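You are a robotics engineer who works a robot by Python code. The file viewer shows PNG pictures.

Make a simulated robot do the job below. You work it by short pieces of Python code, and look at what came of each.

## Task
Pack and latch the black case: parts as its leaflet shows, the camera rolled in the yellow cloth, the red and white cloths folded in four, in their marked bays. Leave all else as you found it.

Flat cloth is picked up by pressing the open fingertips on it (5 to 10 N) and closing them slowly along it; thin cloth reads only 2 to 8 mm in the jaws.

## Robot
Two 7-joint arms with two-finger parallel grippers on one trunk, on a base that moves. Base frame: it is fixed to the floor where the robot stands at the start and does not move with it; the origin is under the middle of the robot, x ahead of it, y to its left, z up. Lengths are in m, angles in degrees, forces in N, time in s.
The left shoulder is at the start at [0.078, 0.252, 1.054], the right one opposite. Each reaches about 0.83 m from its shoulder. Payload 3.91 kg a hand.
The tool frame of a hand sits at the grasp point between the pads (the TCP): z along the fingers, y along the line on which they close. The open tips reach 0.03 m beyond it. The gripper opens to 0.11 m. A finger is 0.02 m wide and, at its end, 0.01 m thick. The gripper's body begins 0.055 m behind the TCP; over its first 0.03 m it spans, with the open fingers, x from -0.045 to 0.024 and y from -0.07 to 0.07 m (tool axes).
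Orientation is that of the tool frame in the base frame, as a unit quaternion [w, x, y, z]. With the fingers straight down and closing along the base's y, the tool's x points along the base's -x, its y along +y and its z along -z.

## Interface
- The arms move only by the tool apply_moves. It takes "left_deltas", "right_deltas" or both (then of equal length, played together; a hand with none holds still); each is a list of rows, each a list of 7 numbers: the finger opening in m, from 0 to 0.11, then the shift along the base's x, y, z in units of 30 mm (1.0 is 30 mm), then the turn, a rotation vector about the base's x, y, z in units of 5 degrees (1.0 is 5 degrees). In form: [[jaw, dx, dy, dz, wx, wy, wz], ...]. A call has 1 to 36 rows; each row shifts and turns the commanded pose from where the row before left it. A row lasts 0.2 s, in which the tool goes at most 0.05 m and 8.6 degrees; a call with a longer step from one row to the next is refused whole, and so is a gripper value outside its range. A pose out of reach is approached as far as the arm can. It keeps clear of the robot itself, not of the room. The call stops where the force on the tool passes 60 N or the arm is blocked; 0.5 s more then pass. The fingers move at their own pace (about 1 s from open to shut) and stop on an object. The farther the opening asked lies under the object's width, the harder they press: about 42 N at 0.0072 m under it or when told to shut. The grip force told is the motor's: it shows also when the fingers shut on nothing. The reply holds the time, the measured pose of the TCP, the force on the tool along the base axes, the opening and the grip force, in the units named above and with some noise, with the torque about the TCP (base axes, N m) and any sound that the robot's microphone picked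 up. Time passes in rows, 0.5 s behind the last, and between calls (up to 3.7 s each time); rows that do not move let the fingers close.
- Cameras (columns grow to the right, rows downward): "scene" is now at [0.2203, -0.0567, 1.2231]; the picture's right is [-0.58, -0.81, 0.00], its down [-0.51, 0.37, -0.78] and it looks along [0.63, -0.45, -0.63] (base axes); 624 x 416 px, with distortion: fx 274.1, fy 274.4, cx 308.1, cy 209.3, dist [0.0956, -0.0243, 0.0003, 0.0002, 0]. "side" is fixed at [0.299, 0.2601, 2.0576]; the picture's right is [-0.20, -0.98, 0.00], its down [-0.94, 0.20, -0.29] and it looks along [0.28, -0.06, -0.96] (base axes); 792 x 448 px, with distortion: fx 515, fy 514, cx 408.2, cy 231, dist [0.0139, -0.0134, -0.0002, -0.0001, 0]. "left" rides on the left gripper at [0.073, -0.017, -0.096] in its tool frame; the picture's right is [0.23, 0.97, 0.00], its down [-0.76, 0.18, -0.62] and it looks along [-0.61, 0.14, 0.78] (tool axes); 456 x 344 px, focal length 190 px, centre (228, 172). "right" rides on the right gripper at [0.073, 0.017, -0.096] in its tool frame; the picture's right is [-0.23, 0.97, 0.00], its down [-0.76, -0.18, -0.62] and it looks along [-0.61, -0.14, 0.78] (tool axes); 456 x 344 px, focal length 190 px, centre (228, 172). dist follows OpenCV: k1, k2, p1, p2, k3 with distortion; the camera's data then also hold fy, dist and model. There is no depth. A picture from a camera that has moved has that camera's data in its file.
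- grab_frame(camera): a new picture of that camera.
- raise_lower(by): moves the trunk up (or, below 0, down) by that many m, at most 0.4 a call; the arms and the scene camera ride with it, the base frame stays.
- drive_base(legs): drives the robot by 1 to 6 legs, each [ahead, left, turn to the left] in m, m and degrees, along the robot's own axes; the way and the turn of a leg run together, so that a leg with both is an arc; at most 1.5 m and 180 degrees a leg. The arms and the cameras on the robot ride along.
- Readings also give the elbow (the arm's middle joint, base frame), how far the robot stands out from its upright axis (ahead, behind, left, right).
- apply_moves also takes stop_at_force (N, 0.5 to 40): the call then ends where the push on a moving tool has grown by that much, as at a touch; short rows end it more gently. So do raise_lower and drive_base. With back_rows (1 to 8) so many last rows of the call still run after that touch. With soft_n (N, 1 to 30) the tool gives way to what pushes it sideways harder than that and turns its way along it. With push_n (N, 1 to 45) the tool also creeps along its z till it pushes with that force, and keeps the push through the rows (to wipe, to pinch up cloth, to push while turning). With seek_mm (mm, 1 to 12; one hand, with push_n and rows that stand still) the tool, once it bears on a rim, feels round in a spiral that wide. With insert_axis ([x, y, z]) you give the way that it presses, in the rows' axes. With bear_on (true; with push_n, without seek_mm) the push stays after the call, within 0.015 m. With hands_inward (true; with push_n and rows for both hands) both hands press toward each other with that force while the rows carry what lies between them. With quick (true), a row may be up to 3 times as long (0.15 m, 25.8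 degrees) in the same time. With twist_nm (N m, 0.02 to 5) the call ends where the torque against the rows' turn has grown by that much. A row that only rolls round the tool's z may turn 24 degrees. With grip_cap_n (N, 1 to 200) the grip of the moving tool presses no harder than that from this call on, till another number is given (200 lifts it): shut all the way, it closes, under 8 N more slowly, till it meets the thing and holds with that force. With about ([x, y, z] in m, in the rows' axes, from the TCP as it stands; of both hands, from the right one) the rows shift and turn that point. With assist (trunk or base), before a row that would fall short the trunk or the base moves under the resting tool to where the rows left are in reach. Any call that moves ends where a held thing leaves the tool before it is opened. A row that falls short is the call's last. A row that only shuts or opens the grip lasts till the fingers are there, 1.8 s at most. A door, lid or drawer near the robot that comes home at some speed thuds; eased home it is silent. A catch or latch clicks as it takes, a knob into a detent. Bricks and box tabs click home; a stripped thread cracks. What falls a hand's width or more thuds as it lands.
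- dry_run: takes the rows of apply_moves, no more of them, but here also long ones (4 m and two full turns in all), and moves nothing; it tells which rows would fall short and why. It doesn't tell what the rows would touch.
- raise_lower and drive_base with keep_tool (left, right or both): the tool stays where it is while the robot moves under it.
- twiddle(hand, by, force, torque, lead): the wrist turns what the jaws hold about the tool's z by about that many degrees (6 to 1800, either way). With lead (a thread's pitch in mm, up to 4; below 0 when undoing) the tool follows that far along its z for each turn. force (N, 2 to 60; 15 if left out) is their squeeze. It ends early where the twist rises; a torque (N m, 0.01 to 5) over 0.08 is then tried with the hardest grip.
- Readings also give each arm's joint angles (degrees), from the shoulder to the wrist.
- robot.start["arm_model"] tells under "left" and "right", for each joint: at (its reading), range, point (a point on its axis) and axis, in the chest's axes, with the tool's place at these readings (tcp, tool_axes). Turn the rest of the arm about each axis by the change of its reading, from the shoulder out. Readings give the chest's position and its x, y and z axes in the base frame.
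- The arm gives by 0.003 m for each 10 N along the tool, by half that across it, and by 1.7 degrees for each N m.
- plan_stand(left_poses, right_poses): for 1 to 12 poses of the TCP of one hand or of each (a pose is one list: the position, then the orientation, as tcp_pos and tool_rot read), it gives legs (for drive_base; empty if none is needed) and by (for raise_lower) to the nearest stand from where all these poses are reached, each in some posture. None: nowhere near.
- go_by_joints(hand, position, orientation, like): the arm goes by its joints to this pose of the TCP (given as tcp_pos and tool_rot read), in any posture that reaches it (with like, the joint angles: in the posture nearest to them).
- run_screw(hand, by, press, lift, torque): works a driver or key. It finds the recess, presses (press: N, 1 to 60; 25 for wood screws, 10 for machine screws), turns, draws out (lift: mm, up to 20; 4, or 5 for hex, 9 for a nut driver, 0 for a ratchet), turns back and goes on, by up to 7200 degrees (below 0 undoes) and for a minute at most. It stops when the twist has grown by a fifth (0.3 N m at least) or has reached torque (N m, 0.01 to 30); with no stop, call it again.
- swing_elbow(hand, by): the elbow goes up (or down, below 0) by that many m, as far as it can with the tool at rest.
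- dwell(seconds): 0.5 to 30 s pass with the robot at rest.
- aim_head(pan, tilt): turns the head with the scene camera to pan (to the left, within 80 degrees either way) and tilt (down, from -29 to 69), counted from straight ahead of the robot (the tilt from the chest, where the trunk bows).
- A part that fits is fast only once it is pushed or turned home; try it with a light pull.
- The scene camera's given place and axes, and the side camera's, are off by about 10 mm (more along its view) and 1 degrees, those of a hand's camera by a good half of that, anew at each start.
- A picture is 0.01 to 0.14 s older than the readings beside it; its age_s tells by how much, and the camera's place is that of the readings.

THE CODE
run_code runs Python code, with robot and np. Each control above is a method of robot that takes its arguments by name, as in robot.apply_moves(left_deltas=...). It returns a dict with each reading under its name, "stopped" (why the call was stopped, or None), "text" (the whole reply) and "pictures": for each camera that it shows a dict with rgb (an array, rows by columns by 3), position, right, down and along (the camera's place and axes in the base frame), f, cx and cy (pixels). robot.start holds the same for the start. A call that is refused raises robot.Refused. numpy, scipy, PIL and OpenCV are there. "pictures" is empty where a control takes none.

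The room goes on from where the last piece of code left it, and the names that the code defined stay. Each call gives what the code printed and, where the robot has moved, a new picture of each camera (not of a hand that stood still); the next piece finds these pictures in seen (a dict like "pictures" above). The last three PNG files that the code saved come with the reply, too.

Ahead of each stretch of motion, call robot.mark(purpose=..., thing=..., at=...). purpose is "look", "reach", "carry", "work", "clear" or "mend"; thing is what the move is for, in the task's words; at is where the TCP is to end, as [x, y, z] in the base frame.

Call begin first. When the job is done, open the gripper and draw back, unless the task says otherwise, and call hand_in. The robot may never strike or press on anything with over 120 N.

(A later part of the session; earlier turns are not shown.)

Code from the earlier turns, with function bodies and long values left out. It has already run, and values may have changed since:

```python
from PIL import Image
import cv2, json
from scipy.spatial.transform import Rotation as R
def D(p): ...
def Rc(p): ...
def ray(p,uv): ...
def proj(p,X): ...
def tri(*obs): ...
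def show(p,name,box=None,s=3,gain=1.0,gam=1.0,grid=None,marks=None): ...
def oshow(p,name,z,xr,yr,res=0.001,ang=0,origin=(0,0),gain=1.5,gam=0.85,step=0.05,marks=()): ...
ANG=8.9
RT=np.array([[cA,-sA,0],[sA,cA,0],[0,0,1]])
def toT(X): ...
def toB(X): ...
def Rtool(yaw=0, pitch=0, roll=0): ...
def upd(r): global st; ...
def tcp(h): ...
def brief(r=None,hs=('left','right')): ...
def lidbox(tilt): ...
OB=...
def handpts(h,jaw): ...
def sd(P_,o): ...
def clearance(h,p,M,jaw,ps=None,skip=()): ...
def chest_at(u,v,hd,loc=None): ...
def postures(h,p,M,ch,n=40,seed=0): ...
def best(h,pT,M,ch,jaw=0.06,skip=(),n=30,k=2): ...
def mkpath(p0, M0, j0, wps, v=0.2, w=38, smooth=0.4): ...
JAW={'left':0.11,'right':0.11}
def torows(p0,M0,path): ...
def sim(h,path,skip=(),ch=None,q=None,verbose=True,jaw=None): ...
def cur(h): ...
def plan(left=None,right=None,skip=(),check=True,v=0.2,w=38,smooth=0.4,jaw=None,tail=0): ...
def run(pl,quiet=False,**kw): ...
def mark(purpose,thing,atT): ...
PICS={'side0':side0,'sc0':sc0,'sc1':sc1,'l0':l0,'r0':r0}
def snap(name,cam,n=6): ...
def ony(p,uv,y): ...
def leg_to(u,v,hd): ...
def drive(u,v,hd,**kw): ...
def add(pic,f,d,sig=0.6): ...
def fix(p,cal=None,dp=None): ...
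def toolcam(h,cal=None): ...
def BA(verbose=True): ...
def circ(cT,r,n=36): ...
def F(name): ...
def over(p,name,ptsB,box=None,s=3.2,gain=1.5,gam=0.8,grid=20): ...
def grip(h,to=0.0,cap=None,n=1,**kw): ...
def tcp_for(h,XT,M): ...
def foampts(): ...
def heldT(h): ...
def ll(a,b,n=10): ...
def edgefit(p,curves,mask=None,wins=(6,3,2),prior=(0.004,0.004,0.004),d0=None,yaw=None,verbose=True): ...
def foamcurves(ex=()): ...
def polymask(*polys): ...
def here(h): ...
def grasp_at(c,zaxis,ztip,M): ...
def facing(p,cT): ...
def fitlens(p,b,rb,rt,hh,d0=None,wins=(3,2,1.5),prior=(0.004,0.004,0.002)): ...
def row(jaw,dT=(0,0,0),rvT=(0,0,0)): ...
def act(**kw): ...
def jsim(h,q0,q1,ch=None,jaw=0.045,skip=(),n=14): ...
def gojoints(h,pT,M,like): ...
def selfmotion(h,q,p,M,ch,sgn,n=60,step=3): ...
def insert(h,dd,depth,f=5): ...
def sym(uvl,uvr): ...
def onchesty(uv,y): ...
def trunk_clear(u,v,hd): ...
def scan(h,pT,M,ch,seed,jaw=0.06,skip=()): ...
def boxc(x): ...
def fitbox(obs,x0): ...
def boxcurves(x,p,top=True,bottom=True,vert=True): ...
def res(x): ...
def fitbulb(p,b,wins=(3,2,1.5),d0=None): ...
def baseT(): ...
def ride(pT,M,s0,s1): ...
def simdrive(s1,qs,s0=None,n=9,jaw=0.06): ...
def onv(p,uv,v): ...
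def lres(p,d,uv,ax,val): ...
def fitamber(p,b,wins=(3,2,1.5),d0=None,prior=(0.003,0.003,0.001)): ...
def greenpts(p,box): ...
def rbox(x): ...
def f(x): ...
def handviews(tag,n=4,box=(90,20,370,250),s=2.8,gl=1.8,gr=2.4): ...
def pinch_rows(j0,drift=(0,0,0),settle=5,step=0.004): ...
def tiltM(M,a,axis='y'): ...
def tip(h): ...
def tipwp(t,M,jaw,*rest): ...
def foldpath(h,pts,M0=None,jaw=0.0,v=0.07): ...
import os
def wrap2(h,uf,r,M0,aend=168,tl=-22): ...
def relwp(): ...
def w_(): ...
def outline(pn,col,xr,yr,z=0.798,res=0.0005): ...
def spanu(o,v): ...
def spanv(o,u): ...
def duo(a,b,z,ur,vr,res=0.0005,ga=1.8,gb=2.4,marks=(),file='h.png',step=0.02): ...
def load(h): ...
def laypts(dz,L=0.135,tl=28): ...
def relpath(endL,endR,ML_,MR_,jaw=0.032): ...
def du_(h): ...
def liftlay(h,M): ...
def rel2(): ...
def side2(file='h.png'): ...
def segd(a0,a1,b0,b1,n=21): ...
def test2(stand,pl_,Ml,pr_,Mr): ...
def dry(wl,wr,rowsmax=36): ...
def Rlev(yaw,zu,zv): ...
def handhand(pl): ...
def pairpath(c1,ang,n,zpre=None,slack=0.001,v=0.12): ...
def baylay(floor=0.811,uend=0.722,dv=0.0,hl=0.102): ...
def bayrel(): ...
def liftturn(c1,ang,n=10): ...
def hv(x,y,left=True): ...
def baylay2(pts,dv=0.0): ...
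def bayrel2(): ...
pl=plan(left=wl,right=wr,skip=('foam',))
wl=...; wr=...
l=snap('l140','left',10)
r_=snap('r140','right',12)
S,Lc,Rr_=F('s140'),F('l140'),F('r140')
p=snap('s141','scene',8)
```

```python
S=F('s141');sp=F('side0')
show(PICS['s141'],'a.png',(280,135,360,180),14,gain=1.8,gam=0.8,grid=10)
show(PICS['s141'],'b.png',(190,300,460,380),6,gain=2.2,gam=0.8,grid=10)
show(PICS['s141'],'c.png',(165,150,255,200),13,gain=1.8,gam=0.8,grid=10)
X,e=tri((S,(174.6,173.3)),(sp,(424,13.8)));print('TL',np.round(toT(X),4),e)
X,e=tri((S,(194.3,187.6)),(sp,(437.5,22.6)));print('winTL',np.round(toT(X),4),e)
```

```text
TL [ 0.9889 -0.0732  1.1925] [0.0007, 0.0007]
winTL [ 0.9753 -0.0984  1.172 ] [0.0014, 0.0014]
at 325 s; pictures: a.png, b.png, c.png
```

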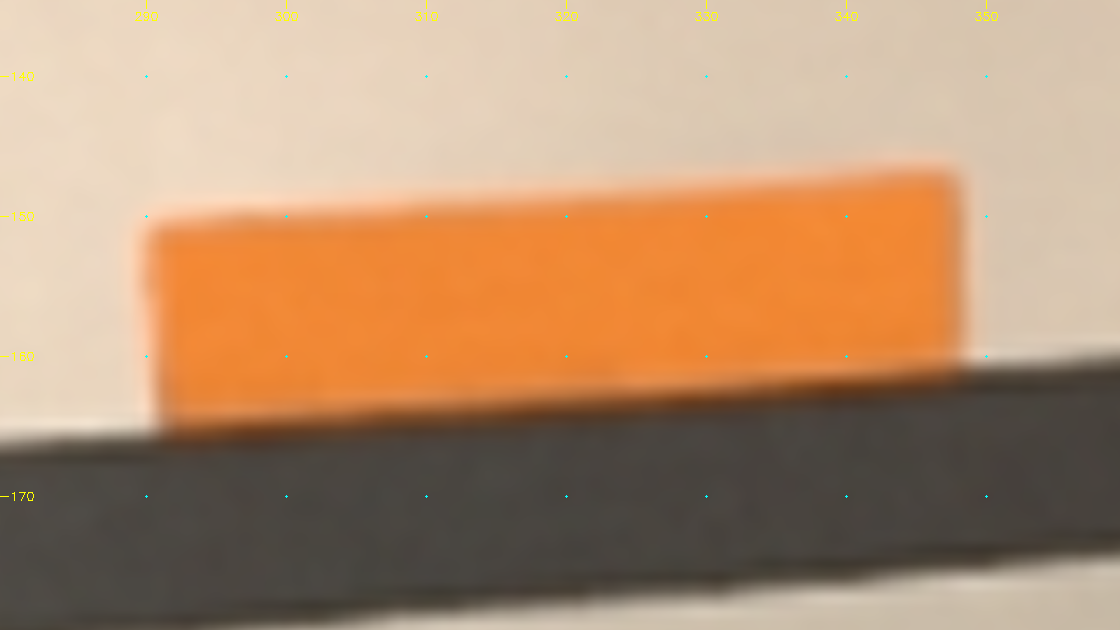

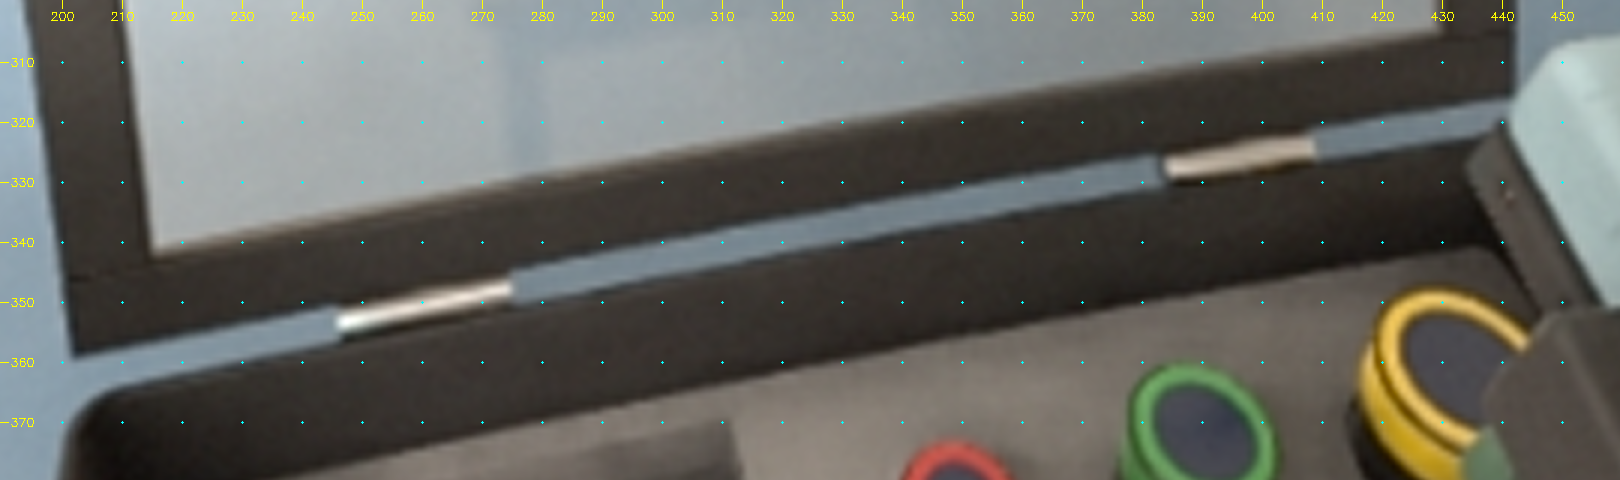

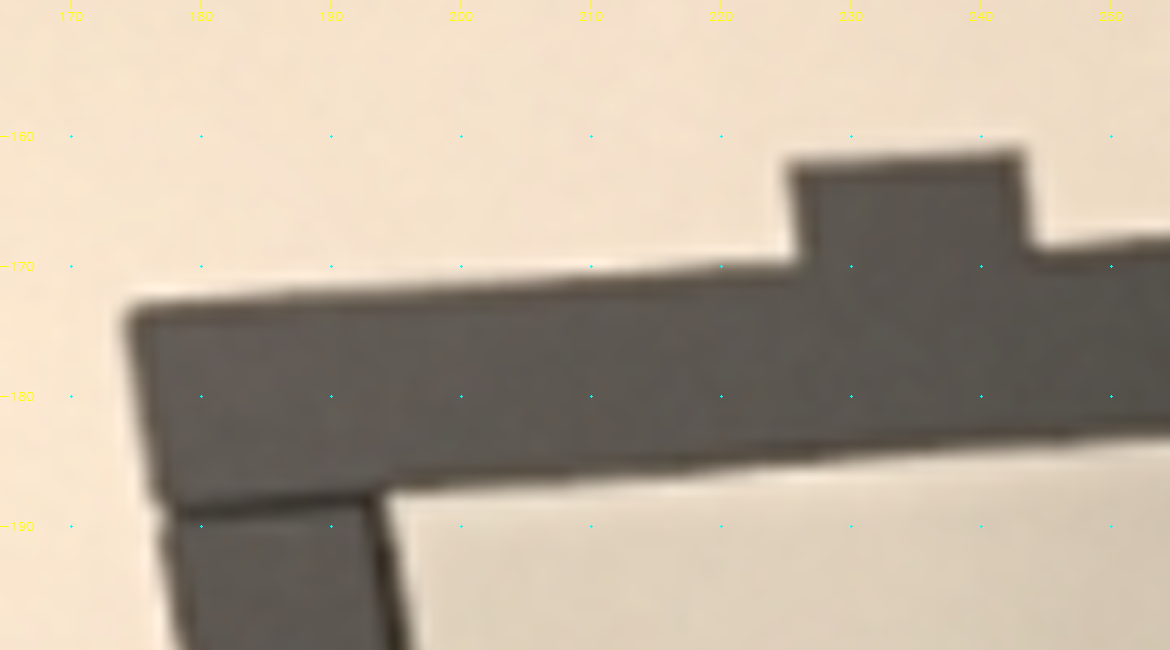

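```python
B0=np.array([0.8842,0,0.8931]);T0=np.array([0.9875,0,1.1930]);el=(T0-B0)/np.linalg.norm(T0-B0);nl=np.array([el[2],0,-el[0]])
print(np.linalg.norm(T0-B0),np.degrees(np.arctan2(el[0],el[2])))
def onlid(p,uv,off=0.003):
    o,d=ray(p,uv);o=toT(o);d=toT(d);t=((B0+off*nl-o)@nl)/(d@nl);X=o+t*d;return np.round(X,4),round(float((X-B0)@el),4)
for nm,uv in dict(tabTL=(290,150.3),tabTR=(348.3,146.7),tabBL=(290.8,165.6),tabBR=(348.5,161),kL1=(225,161.8),kL2=(243.3,161),kR1=(388.8,150.5),kR2=(406,149.5),TL=(174.3,173.3),TR=(445.3,153.5),BL=(201.7,359)).items():print(nm,onlid(S,uv))
Lc=F('l129')
print('hinge',[ (np.round(toT(X),4),e) for X,e in (tri((S,(246,353.5)),(Lc,(277.5,123.5))),tri((S,(275,347.7)),(Lc,(264.5,150.5))))])
ims=[]
for n,box in(('s107',(470,260,530,325)),('l140',(35,180,95,225)),('r106',(315,115,395,180)),('l138',(0,0,1,1)),('r140',(0,0,1,1))):
    if box[2]<5:continue
    show(PICS[n],'t1.png',box,9,gain=2.0,gam=0.8,grid=10);ims.append(Image.open('t1.png').copy())
W=Image.new('RGB',(1850,600));x=0
for im in ims:W.paste(im,(x,0));x+=im.width+10
W.save('c.png');os.remove('t1.png')
```

```text
0.3171922130191724 19.00617395926079
tabTL (array([ 0.9985, -0.2526,  1.2158]), 0.3424)
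tabTR (array([ 0.9984, -0.3531,  1.2155]), 0.342)
tabBL (array([ 0.9905, -0.2519,  1.1924]), 0.3176)
tabBR (array([ 0.9906, -0.3525,  1.1929]), 0.3181)
kL1 (array([ 0.9947, -0.1482,  1.2046]), 0.3305)
kL2 (array([ 0.9945, -0.1762,  1.2042]), 0.33)
kR1 (array([ 0.9947, -0.4264,  1.2047]), 0.3306)
kR2 (array([ 0.9945, -0.4585,  1.2041]), 0.3299)
TL (array([ 0.9905, -0.073 ,  1.1925]), 0.3176)
TR (array([ 0.9904, -0.5337,  1.1921]), 0.3173)
BL (array([ 0.8878, -0.0742,  0.8942]), 0.0022)
hinge [(array([ 0.8794, -0.1471,  0.8949]), [0.0009, 0.0009]), (array([ 0.8801, -0.1973,  0.8938]), [0.0007, 0.0007])]
at 325 s; pictures: c.png
```

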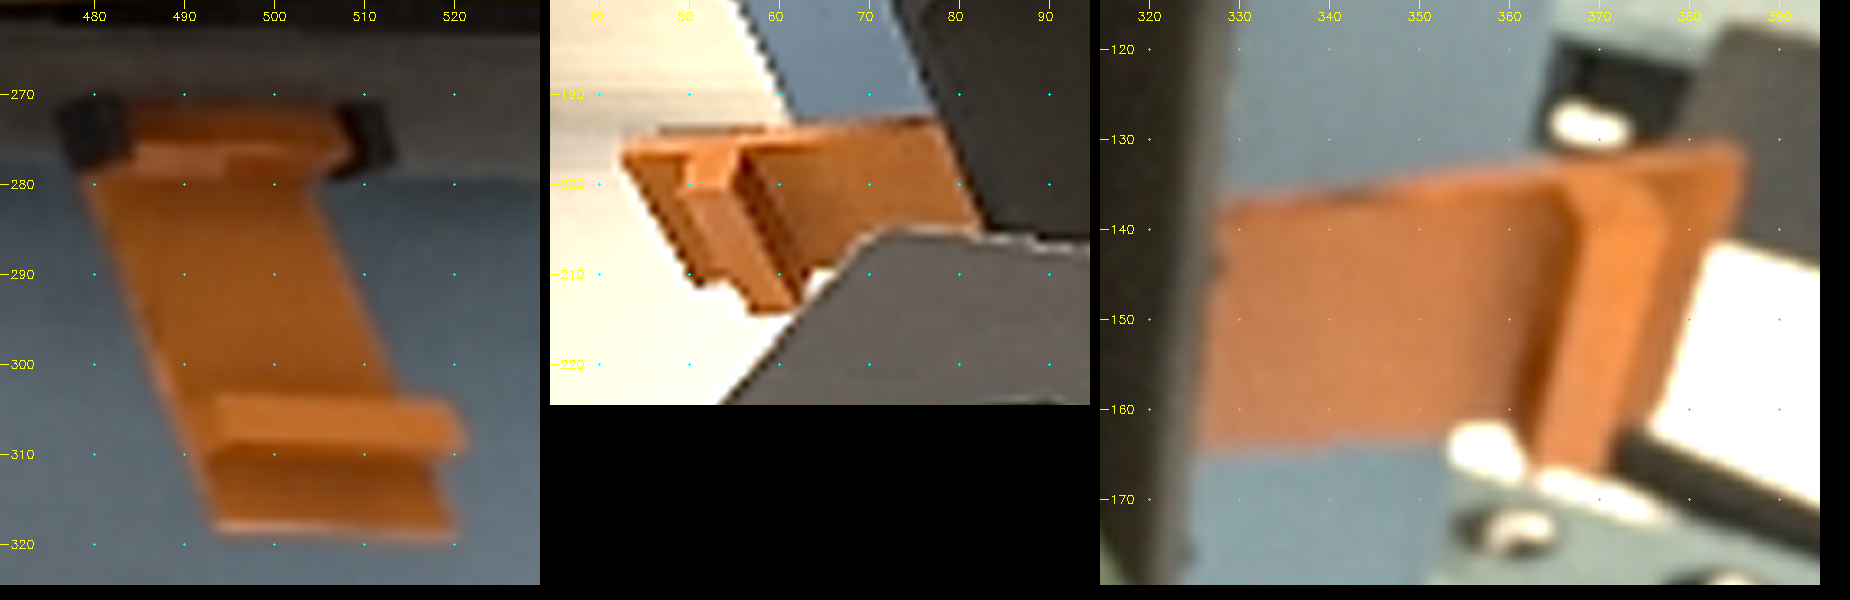

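```python
S7,L40,R6=F('s107'),F('l140'),F('r106')
for nm,obs in dict(tipL=((S7,(493.3,318.5)),(L40,(42.3,196))),tipR=((S7,(520.5,319.3)),(L40,(50.7,211.5))),tipR2=((S7,(520.5,319.3)),(R6,(386,131.5))),ribLN=((S7,(495.5,308.7)),(L40,(49.3,200.5))),ribLF=((S7,(493.5,303.3)),(L40,(54.7,200.3))),ribRN=((S7,(521.5,309.3)),(R6,(377.5,139)))).items():
    X,e=tri(*obs);print(nm,np.round(toT(X),4),e)
best_=[]
for n,p in PICS.items():
    q=F(n)
    for nm,P_ in(('L',[0.553,-0.162,0.855]),('R',[0.553,-0.442,0.855])):
        X=toB(P_);d=X-q['position'];c=d@q['along']/np.linalg.norm(d)
        if c<0.6:continue
        uv=np.ravel(proj(q,X));H,W_=q['rgb'].shape[:2]
        if not(10<uv[0]<W_-10 and 10<uv[1]<H-10):continue
        a=np.asarray(q['rgb'],float)[int(uv[1])-4:int(uv[1])+5,int(uv[0])-4:int(uv[0])+5];fr=((a[...,0]>1.6*a[...,1])&(a[...,1]>1.3*a[...,2])).mean()
        if fr>0.25:best_.append((np.linalg.norm(d)/q['f'],n,nm,uv.round(0),np.round(toT(q['position']),2)))
best_.sort(key=lambda x:x[0])
for b_ in best_[:16]:print(b_)
W=Image.new('RGB',(4*440,3*440))
for i,b_ in enumerate(best_[:12]):
    x,y=map(int,b_[3]);r=int(0.075/b_[0]);show(PICS[b_[1]],'t1.png',(x-r,y-r,x+r,y+r),440/(2*r),gain=1.8,gam=0.8);W.paste(Image.open('t1.png'),((i%4)*440,(i//4)*440))
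W.save('c.png');os.remove('t1.png')
```

```text
tipL [ 0.4963 -0.1424  0.8553] [0.0017, 0.0017]
tipR [ 0.4965 -0.1766  0.8569] [0.0016, 0.0016]
tipR2 [ 0.4946 -0.1749  0.8582] [0.0012, 0.0012]
ribLN [ 0.5081 -0.1438  0.8633] [0.0013, 0.0013]
ribLF [ 0.5151 -0.1431  0.8636] [0.0013, 0.0013]
ribRN [ 0.5065 -0.1747  0.8666] [0.0013, 0.0013]
(np.float64(0.000666015604159644), 'l20', 'R', array([105.,  89.]), array([ 0.54, -0.35,  0.94]))
(np.float64(0.000787121986316665), 'l19', 'R', array([129.,  59.]), array([ 0.53, -0.35,  0.97]))
(np.float64(0.001560846949955076), 's130', 'L', array([300., 315.]), array([ 0.52, -0.18,  1.28]))
(np.float64(0.0015634408679020214), 's131', 'L', array([300., 314.]), array([ 0.52, -0.18,  1.28]))
(np.float64(0.0015638095847146343), 's140', 'L', array([306., 315.]), array([ 0.52, -0.17,  1.28]))
(np.float64(0.0015653561718582932), 's129', 'L', array([300., 314.]), array([ 0.52, -0.18,  1.28]))
(np.float64(0.0015671777028780868), 's137', 'L', array([306., 315.]), array([ 0.52, -0.17,  1.28]))
(np.float64(0.0015675893460782556), 's132', 'L', array([300., 314.]), array([ 0.52, -0.18,  1.28]))
(np.float64(0.0015690863324433273), 's138', 'L', array([306., 315.]), array([ 0.52, -0.17,  1.28]))
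(np.float64(0.0015701937902109606), 's139', 'L', array([306., 315.]), array([ 0.52, -0.17,  1.28]))
(np.float64(0.00172884479185093), 'sc4', 'R', array([391., 323.]), array([ 0.53, -0.28,  1.3 ]))
(np.float64(0.0017298912608927034), 'sc5', 'R', array([390., 323.]), array([ 0.53, -0.28,  1.3 ]))
(np.float64(0.001737181472624718), 'sc6', 'R', array([390., 323.]), array([ 0.53, -0.28,  1.3 ]))
(np.float64(0.0017451706491178004), 'sc1', 'L', array([271., 169.]), array([ 0.23, -0.07,  1.19]))
(np.float64(0.0017468452291747275), 'sc12', 'R', array([347., 289.]), array([ 0.42, -0.33,  1.3 ]))
(np.float64(0.0017473519653455102), 'sc10', 'R', array([347., 290.]), array([ 0.42, -0.33,  1.3 ]))
at 325 s; pictures: c.png
```

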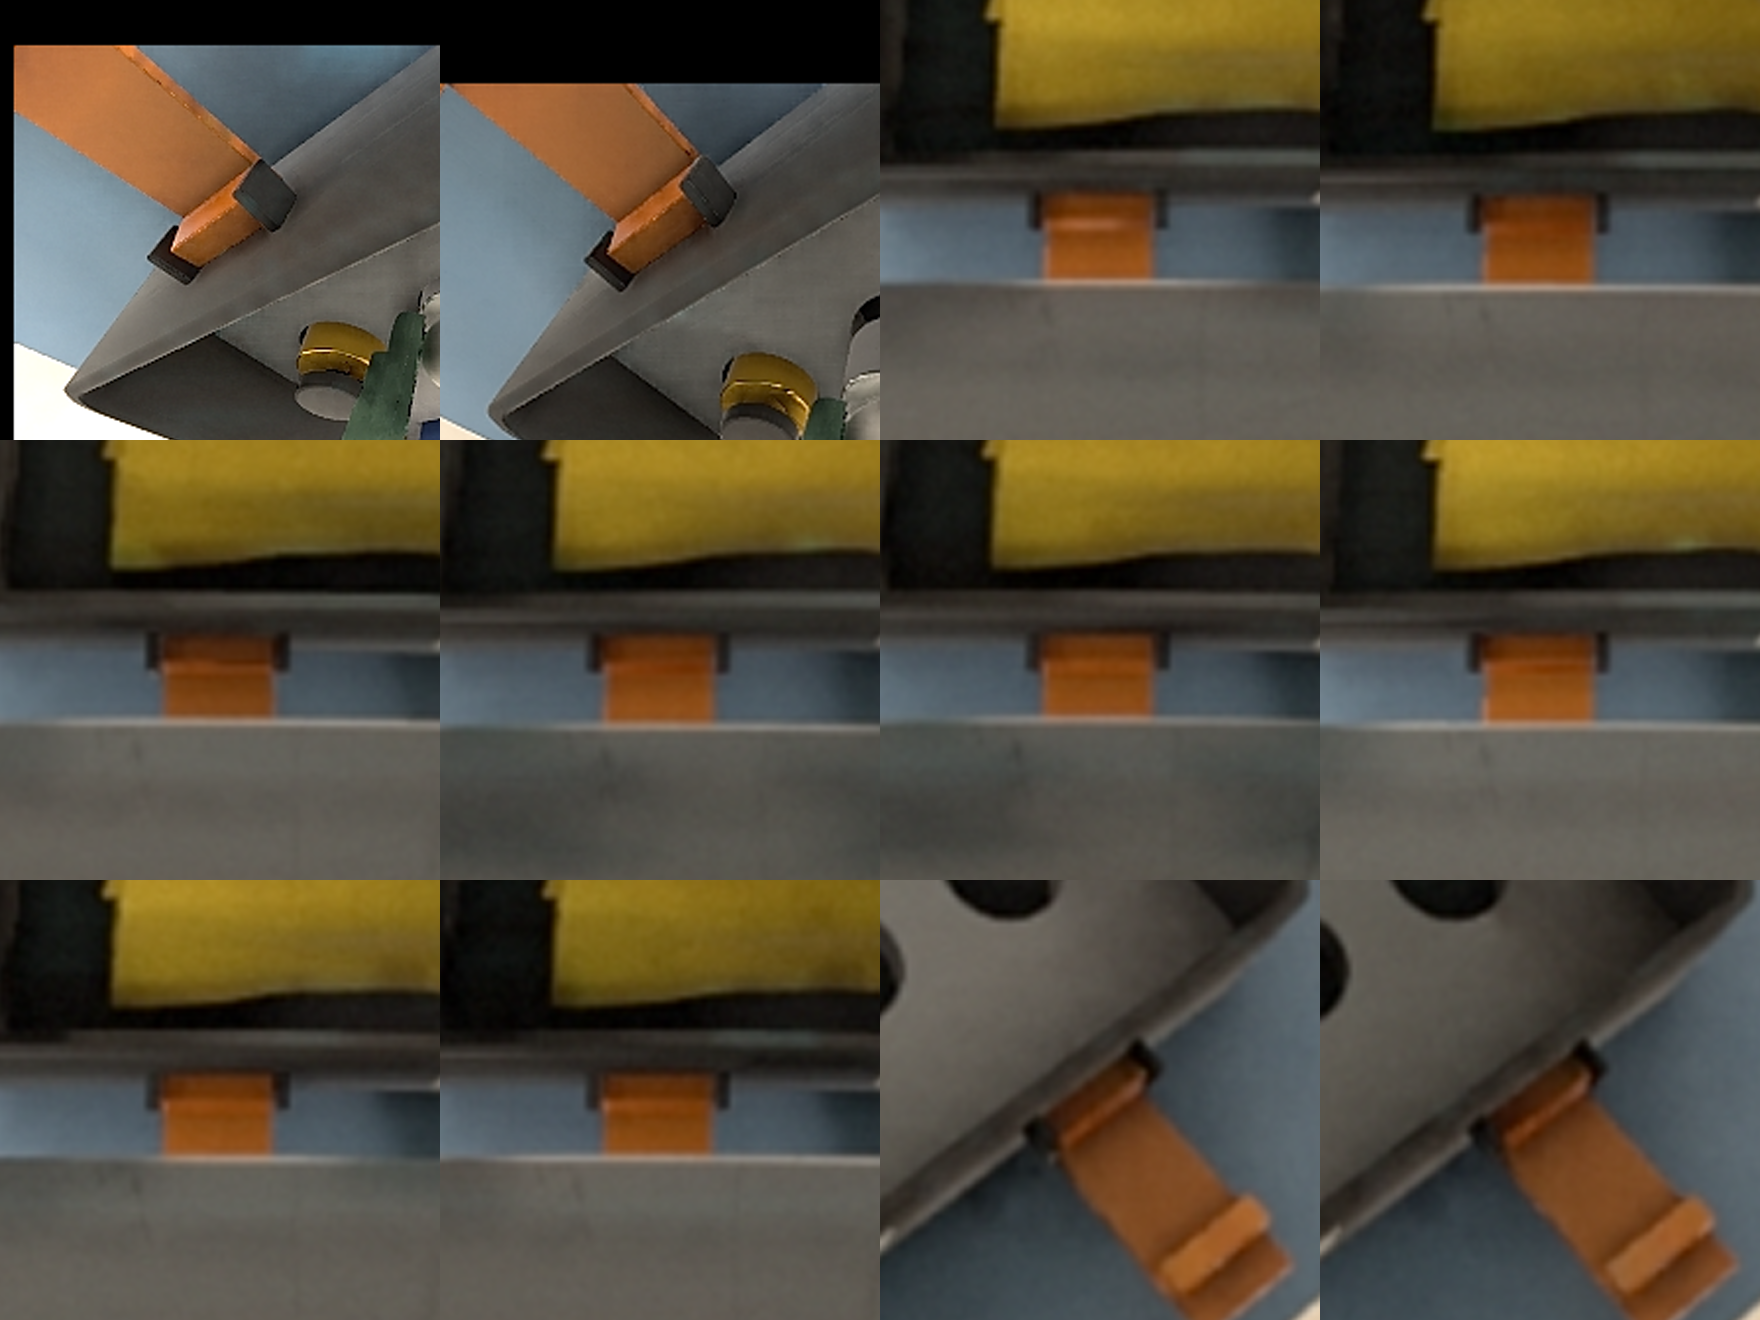

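```python
def vortho(p,v,ur,zr,res,name,gain=1.8):
    us=np.arange(ur[0],ur[1],res);zs=np.arange(zr[1],zr[0],-res);U,Z=np.meshgrid(us,zs)
    W=np.stack([U,np.full_like(U,v),Z],-1).reshape(-1,3)@RT.T
    Xc=(W-p['position'])@Rc(p).T;x=Xc[:,0]/Xc[:,2];y=Xc[:,1]/Xc[:,2];d=D(p);r2=x*x+y*y;k=1+d[0]*r2+d[1]*r2**2
    uu=x*k*p['f']+p['cx'];vv=y*k*p.get('fy',p['f'])+p['cy'];uu[Xc[:,2]<0.01]=-9
    a=cv2.remap(np.asarray(p['rgb'],np.float32),uu.reshape(U.shape).astype(np.float32),vv.reshape(U.shape).astype(np.float32),cv2.INTER_CUBIC)
    im=np.clip(255*np.clip(a*gain/255,0,1)**0.8,0,255).astype(np.uint8).copy();stp=0.01 if ur[1]-ur[0]<0.2 else 0.02
    for u in np.arange(np.ceil(ur[0]/stp)*stp,ur[1],stp):
        X=int((u-ur[0])/res);cv2.putText(im,'%.2f'%u,(X-14,12),0,0.4,(255,255,0),1)
        for z in np.arange(np.ceil(zr[0]/stp)*stp,zr[1],stp):cv2.circle(im,(X,int((zr[1]-z)/res)),1,(0,255,255),-1)
    for z in np.arange(np.ceil(zr[0]/stp)*stp,zr[1],stp):cv2.putText(im,'%.2f'%z,(2,int((zr[1]-z)/res)+4),0,0.4,(255,255,0),1)
    Image.fromarray(im).save(name)
vortho(F('l20'),-0.426,(0.48,0.58),(0.81,0.90),0.00015,'t1.png');vortho(F('l140'),-0.145,(0.48,0.58),(0.81,0.90),0.00015,'t2.png');side2('a.png')
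vortho(F('sc4'),-0.426,(0.48,0.58),(0.81,0.90),0.00015,'t1.png');vortho(F('s107'),-0.143,(0.48,0.58),(0.81,0.90),0.00015,'t2.png');side2('b.png')
```

```text
at 325 s; pictures: a.png, b.png
```

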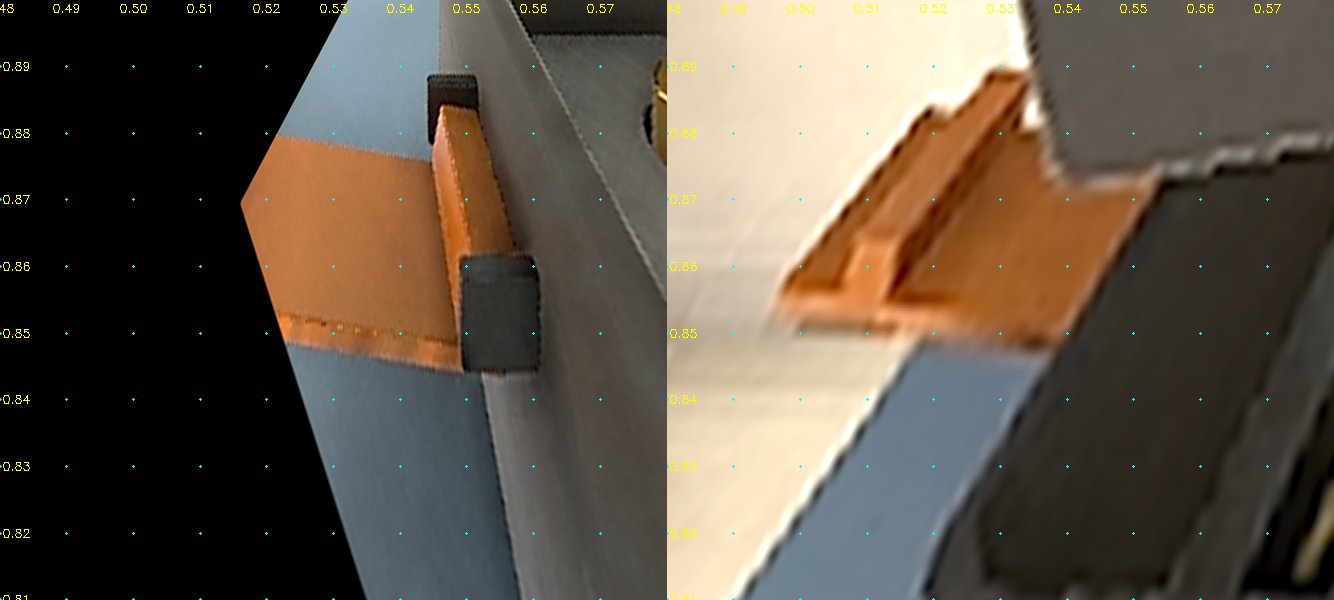

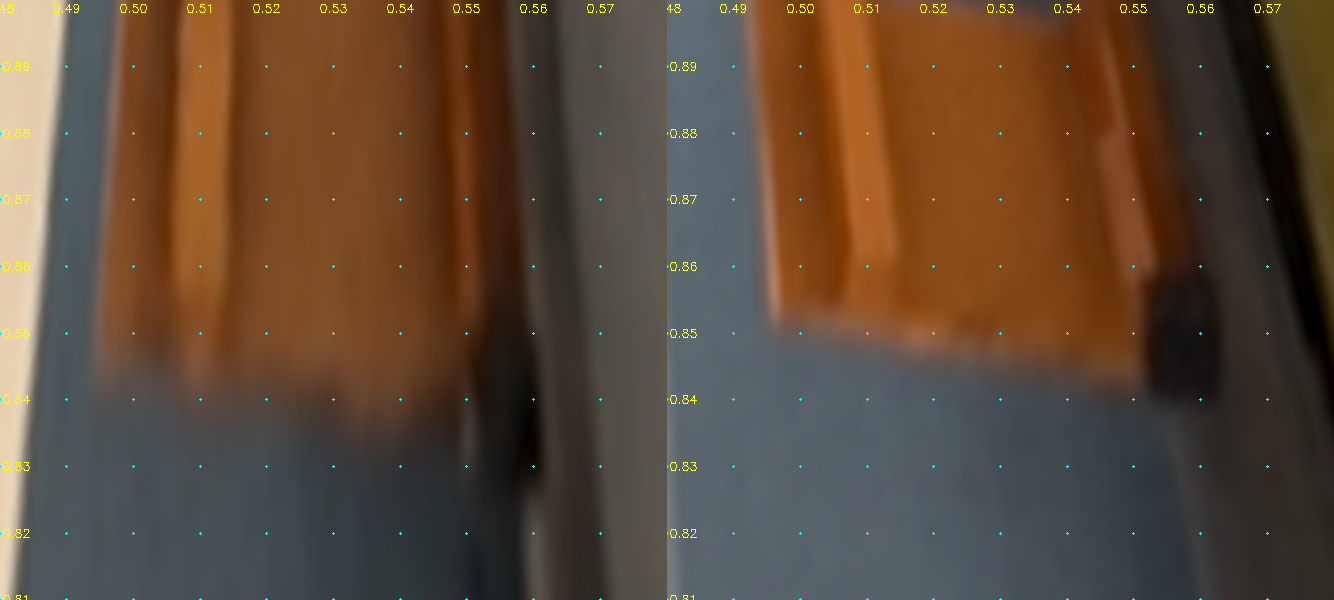

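```python
HG=np.array([0.881,0.889])
def lidpt(th,s,n=0.006,v=-0.30):
    a=np.radians(th);return np.array([HG[0]+s*np.sin(a)+n*np.cos(a),v,HG[1]+s*np.cos(a)-n*np.sin(a)])
def setlid(th):
    Rm=R.from_euler('y',th,degrees=True).as_matrix()
    OB['lid']=('b',lidpt(th,0.1635,0.006,-0.303),[0.004,0.23,0.1585],Rm);OB['tab']=('b',lidpt(th,0.3345,0.006,-0.303),[0.004,0.05,0.0125],Rm)
setlid(19);print(lidpt(19,0.322,0.002),lidpt(19,0.347,0.005))
OB['latchL']=('b',[0.528,-0.161,0.854],[0.033,0.018,0.012],None);OB['latchR']=('b',[0.528,-0.442,0.854],[0.033,0.018,0.012],None)
MS=Rtool(90,0.5)
pP=np.array([0.785,-0.215,0.86])
pl=plan(right=[(pP+[-0.01,-0.02,0.075],MS,0.06),(pP,MS,0.06,0.07)],skip=('foam',))
```

```text
[ 0.9877 -0.3     1.1928] [ 0.9987 -0.3     1.2155]
right rows 13 ikerr 0.0000 margin 4 q [105.  21. -95. 100.  79. -82. -10.] elbow [ 0.71 -0.51  1.09] 
   clear [(0.033, 'table', 'finger', 12), (0.035, 'lid', 'hand', 12), (0.037, 'wB', 'hand', 12), (0.044, 'wB', 'finger', 10), (0.066, 'Pin', 'finger', 8)]
dry: every row is in reach
at 325 s; pictures: scene, side
```

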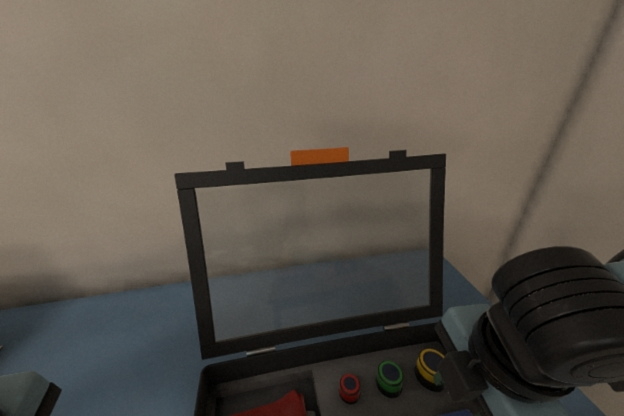

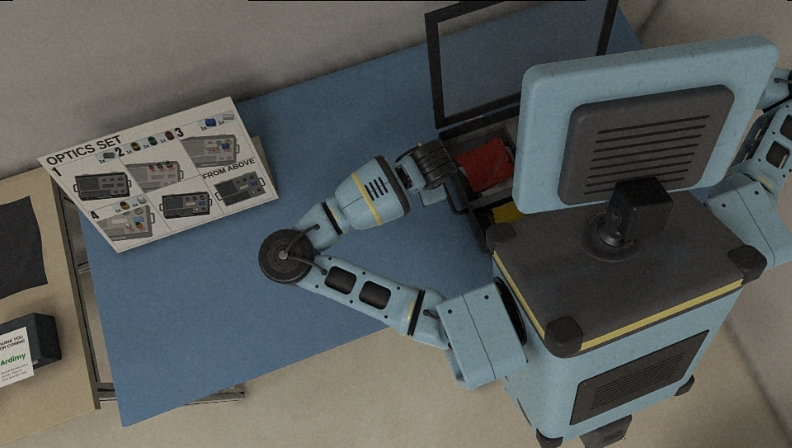

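```python
import inspect
print(brief.__doc__)
snap('c0s','scene',2); snap('c0d','side',2)
show(F('c0s'),'a.png',s=2)
show(F('c0d'),'b.png',s=2)
print(baseT(), tcp('left'), tcp('right'))
```

```text
None
(np.float64(0.32753365896498443), np.float64(-0.16941260946284165), 0.29999999999999893) (array([0.7057, 0.1416, 0.9999]), array([[-0.1235,  0.9747,  0.1861],
       [ 0.9923,  0.1211,  0.0242],
       [ 0.0011,  0.1877, -0.9822]])) (array([ 0.7532, -0.2867,  1.    ]), array([[ 0.1181, -0.9708,  0.2089],
       [-0.9929, -0.1121,  0.0404],
       [-0.0158, -0.2122, -0.9771]]))
at 325 s; pictures: a.png, b.png
```

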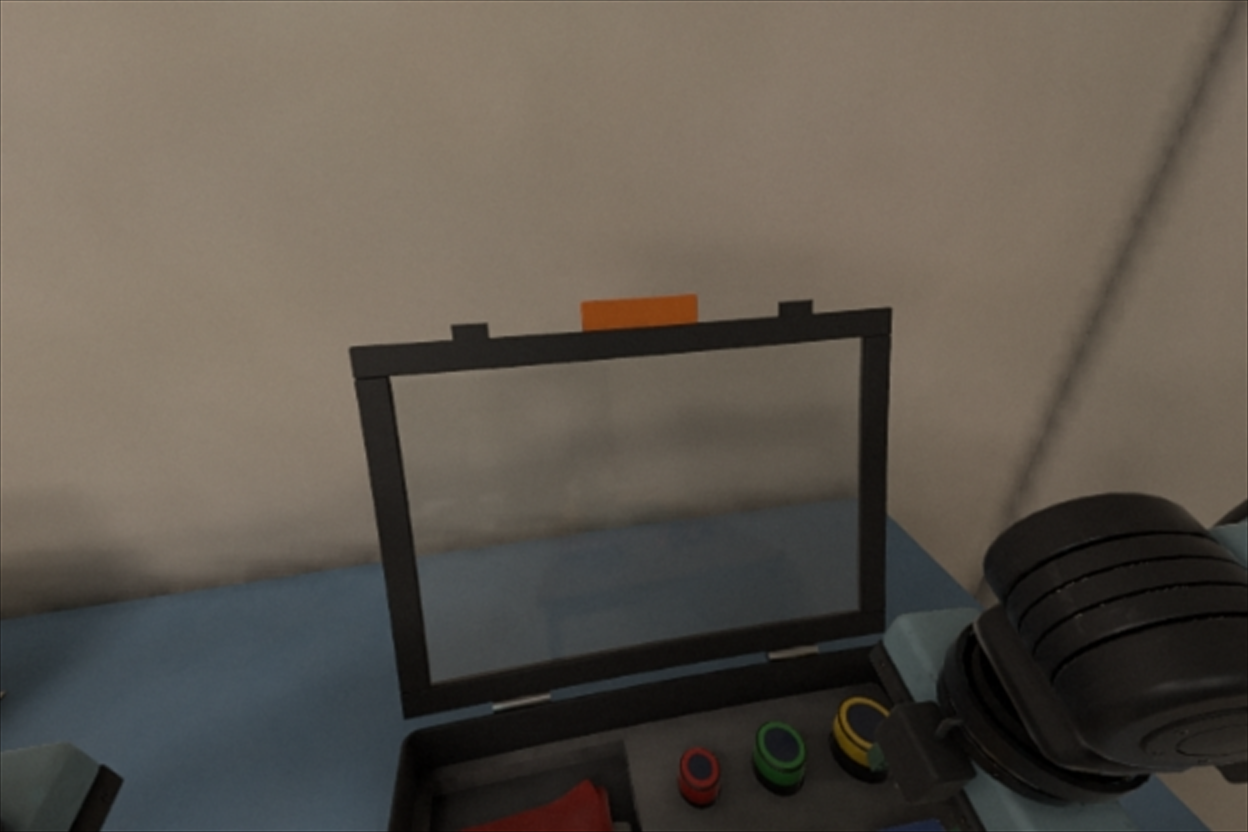

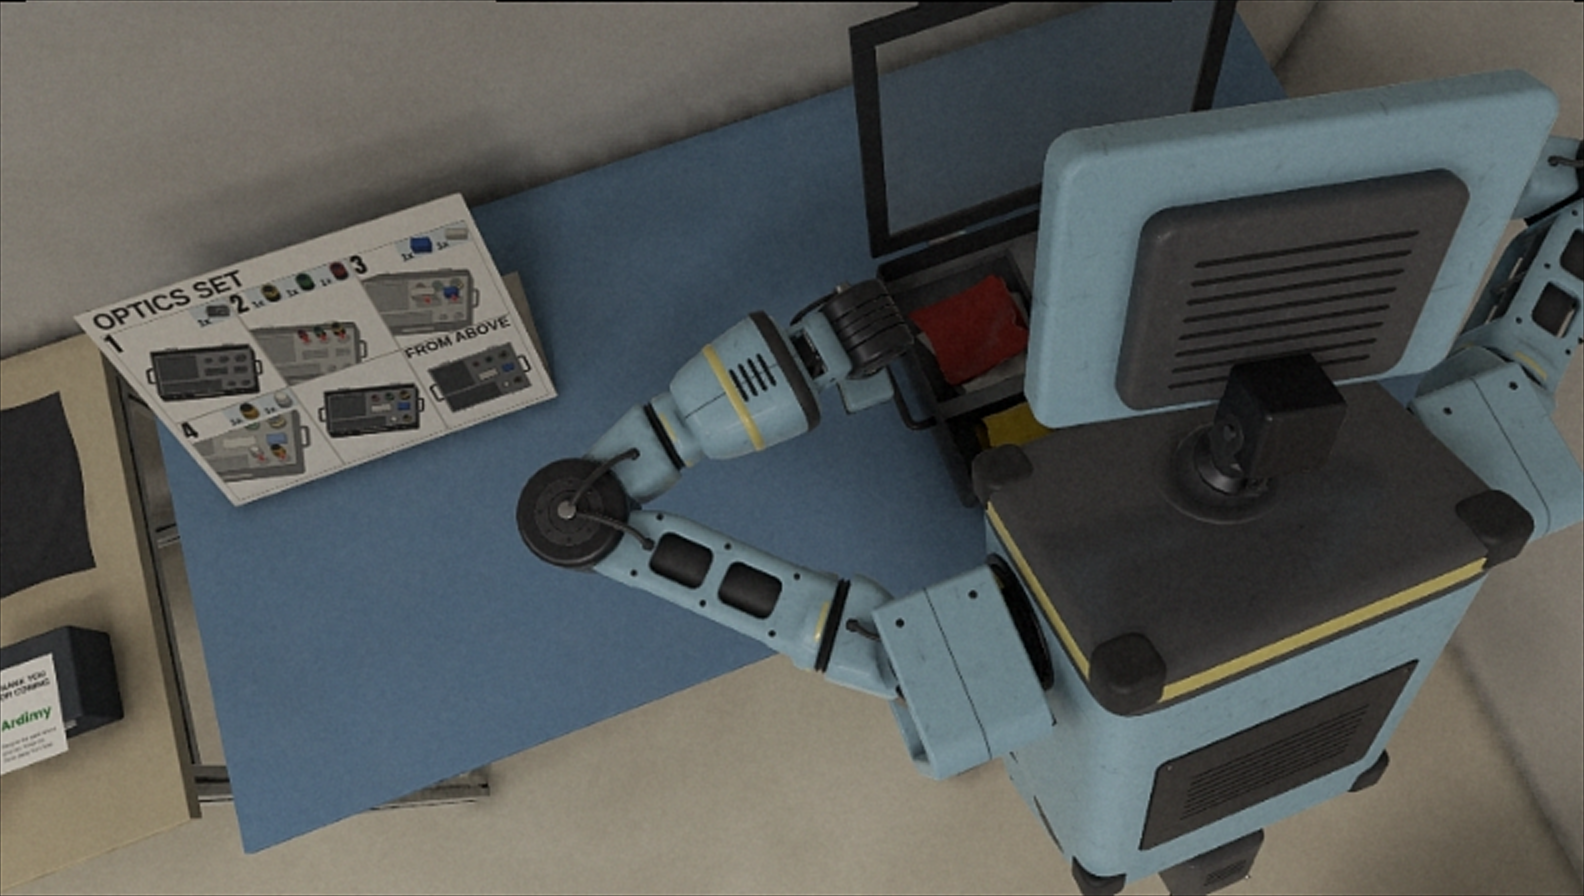

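```python
snap('c1l','left',4); snap('c1r','right',4); snap('c1d','side',6)
show(F('c1l'),'a.png',s=3,gain=1.6)
show(F('c1r'),'b.png',s=3,gain=1.6)
show(F('c1d'),'c.png',box=(420,110,560,240),s=7,gain=1.7)
print(pl.keys() if isinstance(pl,dict) else type(pl))
```

```text
<class 'tuple'>
at 325 s; pictures: a.png, b.png, c.png
```

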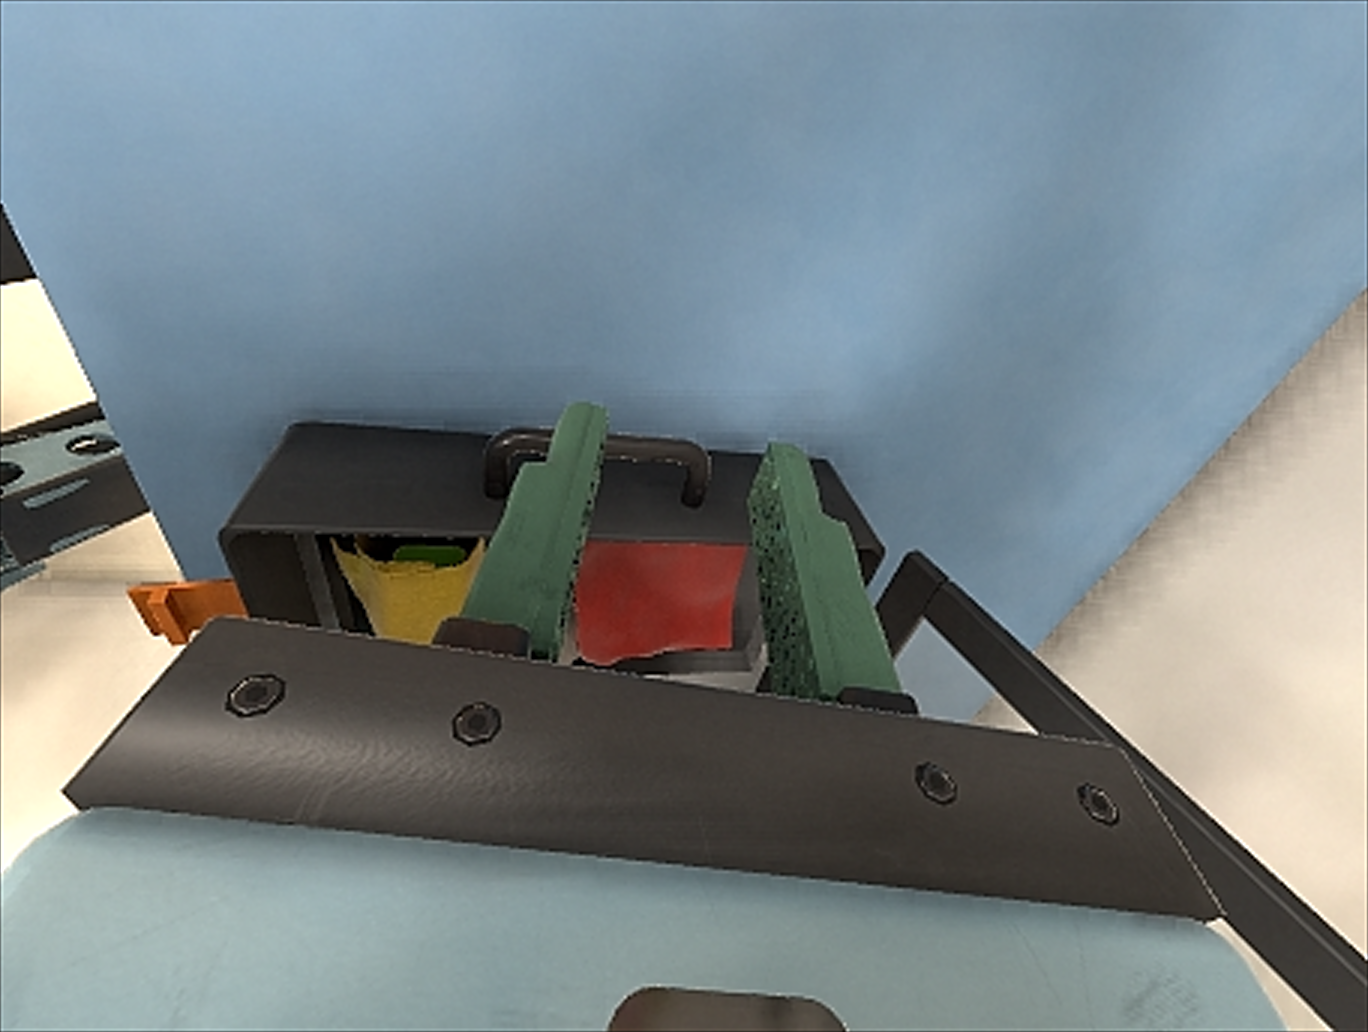

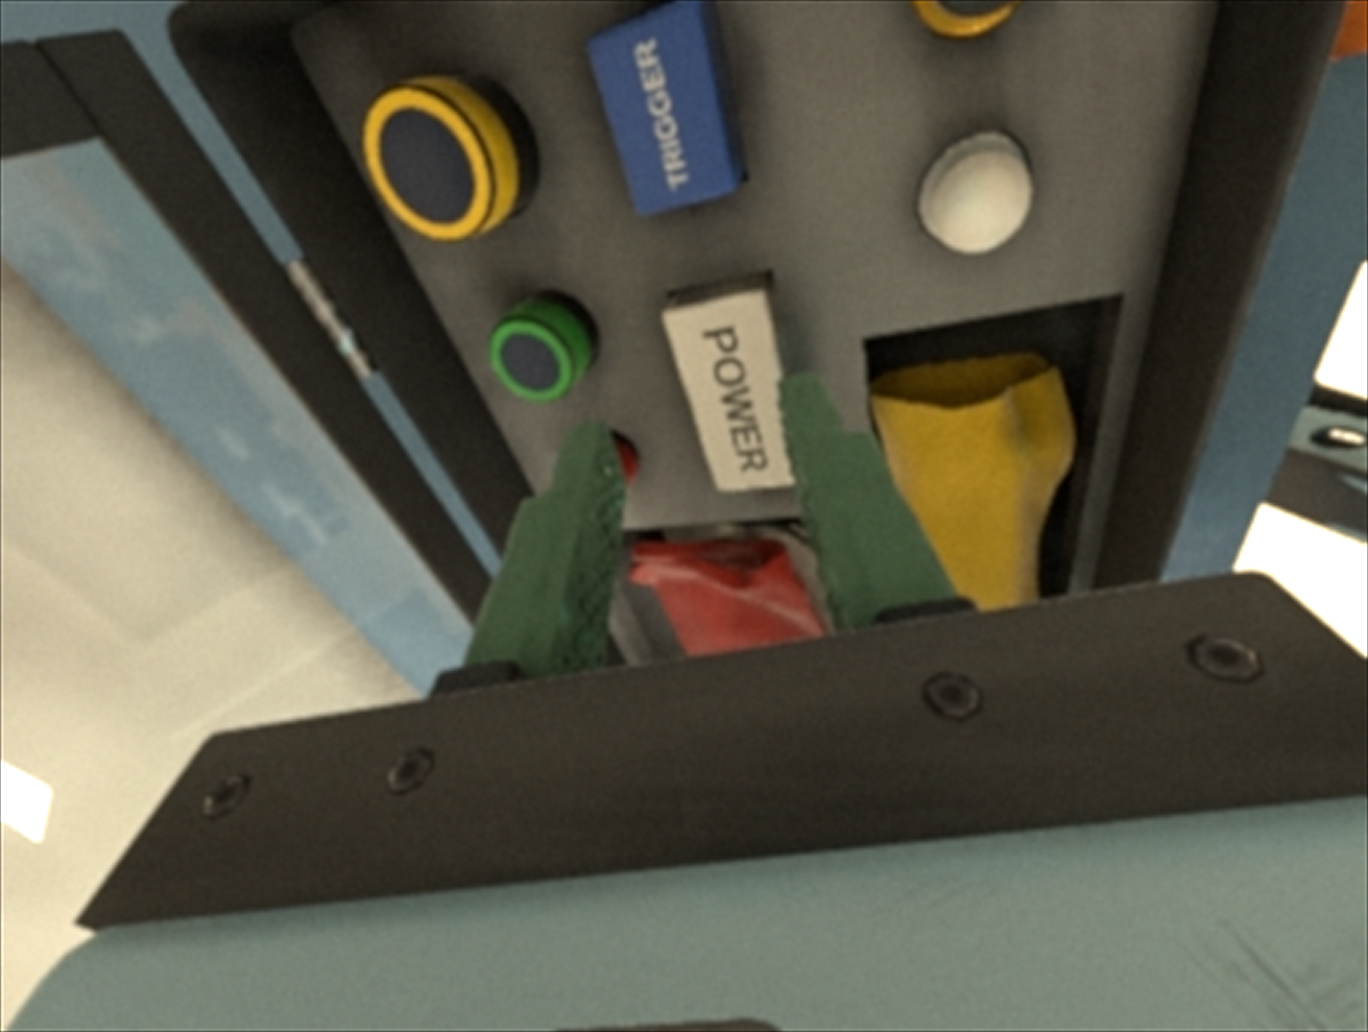

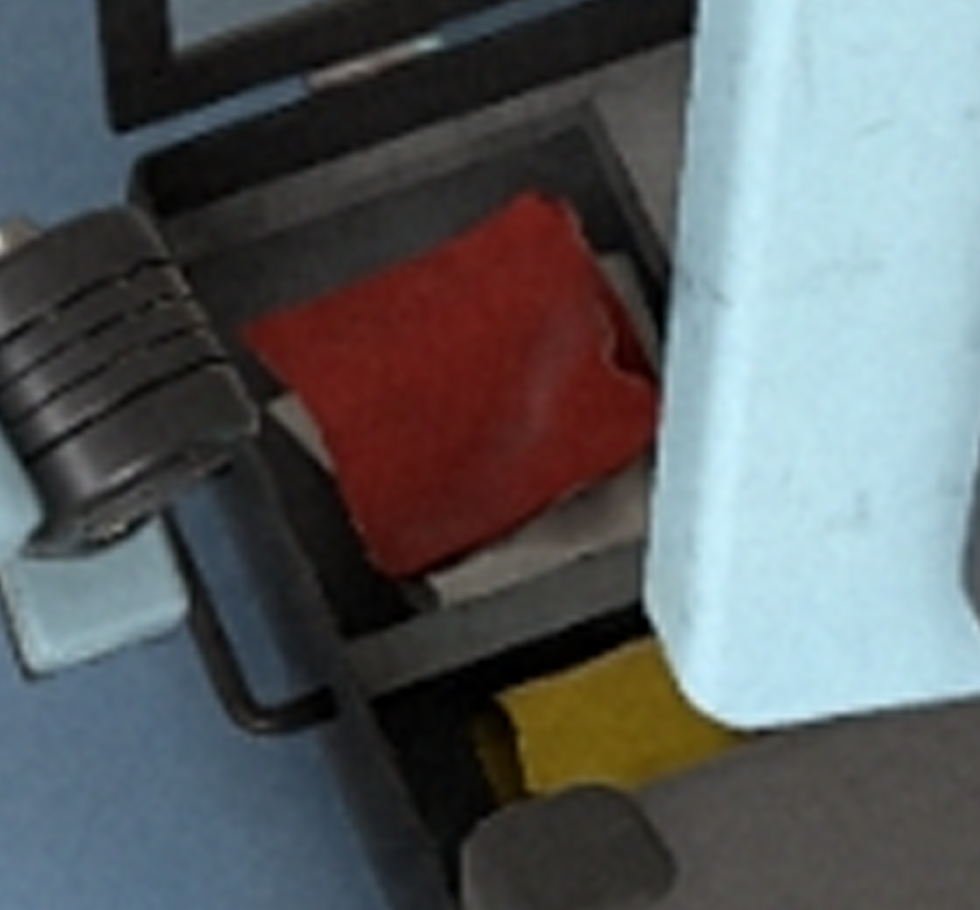

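```python
print(len(PICS)); print(list(PICS.keys()))
snap('c2d','side',12)
show(F('c2d'),'a.png',box=(30,90,290,260),s=6,gain=1.5)
```

```text
174
['side0', 'sc0', 'sc1', 'l0', 'r0', 'sc2', 'l1', 'r1', 'l2', 'sc3', 'side1', 'l3', 'r3', 'sc4', 'l4', 'l5', 'l6', 'sc5', 'l7', 'l8', 'r4', 'sc6', 'l9', 'r5', 'r6', 'r7', 'side2', 'l10', 'l11', 'l12', 'l13', 'l14', 'l15', 'l16', 'l17', 'l18', 'r8', 'sc7', 'r9', 'sc8', 'r10', 'sc9', 'r11', 'sc10', 'side3', 'sc11', 'r12', 'r13', 'r14', 'r15', 'r16', 'r17', 'l19', 'l20', 'sc12', 'sc13', 'l21', 'l22', 'sc14', 'l23', 'l24', 'r24', 'l25', 'r25', 'l26', 'r26', 'sc15', 's100', 'l100', 'r100', 's101', 'l101', 'r101', 'l102', 'r102', 's103', 'l103', 'r103', 's104', 'l104', 'r104', 'r105', 's106', 'r106', 's107', 's108', 'l108', 'r108', 'l109', 'r109', 'l110', 'r110', 's111', 'l111', 'r111', 's112', 'l112', 'r112', 's113', 'l113', 'r113', 'l114', 'r114', 's115', 'l115', 'r115', 's116', 'l116', 'r116', 'l117', 'r117', 'l117b', 'r117b', 'l118', 'r118', 'l119', 'r119', 'l120', 'r120', 'l121', 'r121', 'l122', 'r122', 'l123', 'r123', 'l123b', 'l124', 'l125', 's126', 'l126', 'r126', 's127', 's128', 'l128', 'r128', 's129', 'l129', 'r129', 's130', 'l130', 'r130', 's131', 'l131', 'r131', 's132', 'l132', 'r132', 'l133', 'r133', 'l134', 'l135', 'r135', 's136', 'l136', 'r136', 's137', 'l137', 'r137', 's138', 'l138', 'r138', 's139', 'l139', 'r139', 's140', 'l140', 'r140', 'side140', 's141', 'c0s', 'c0d', 'c1l', 'c1r', 'c1d']
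at 325 s; pictures: a.png
```

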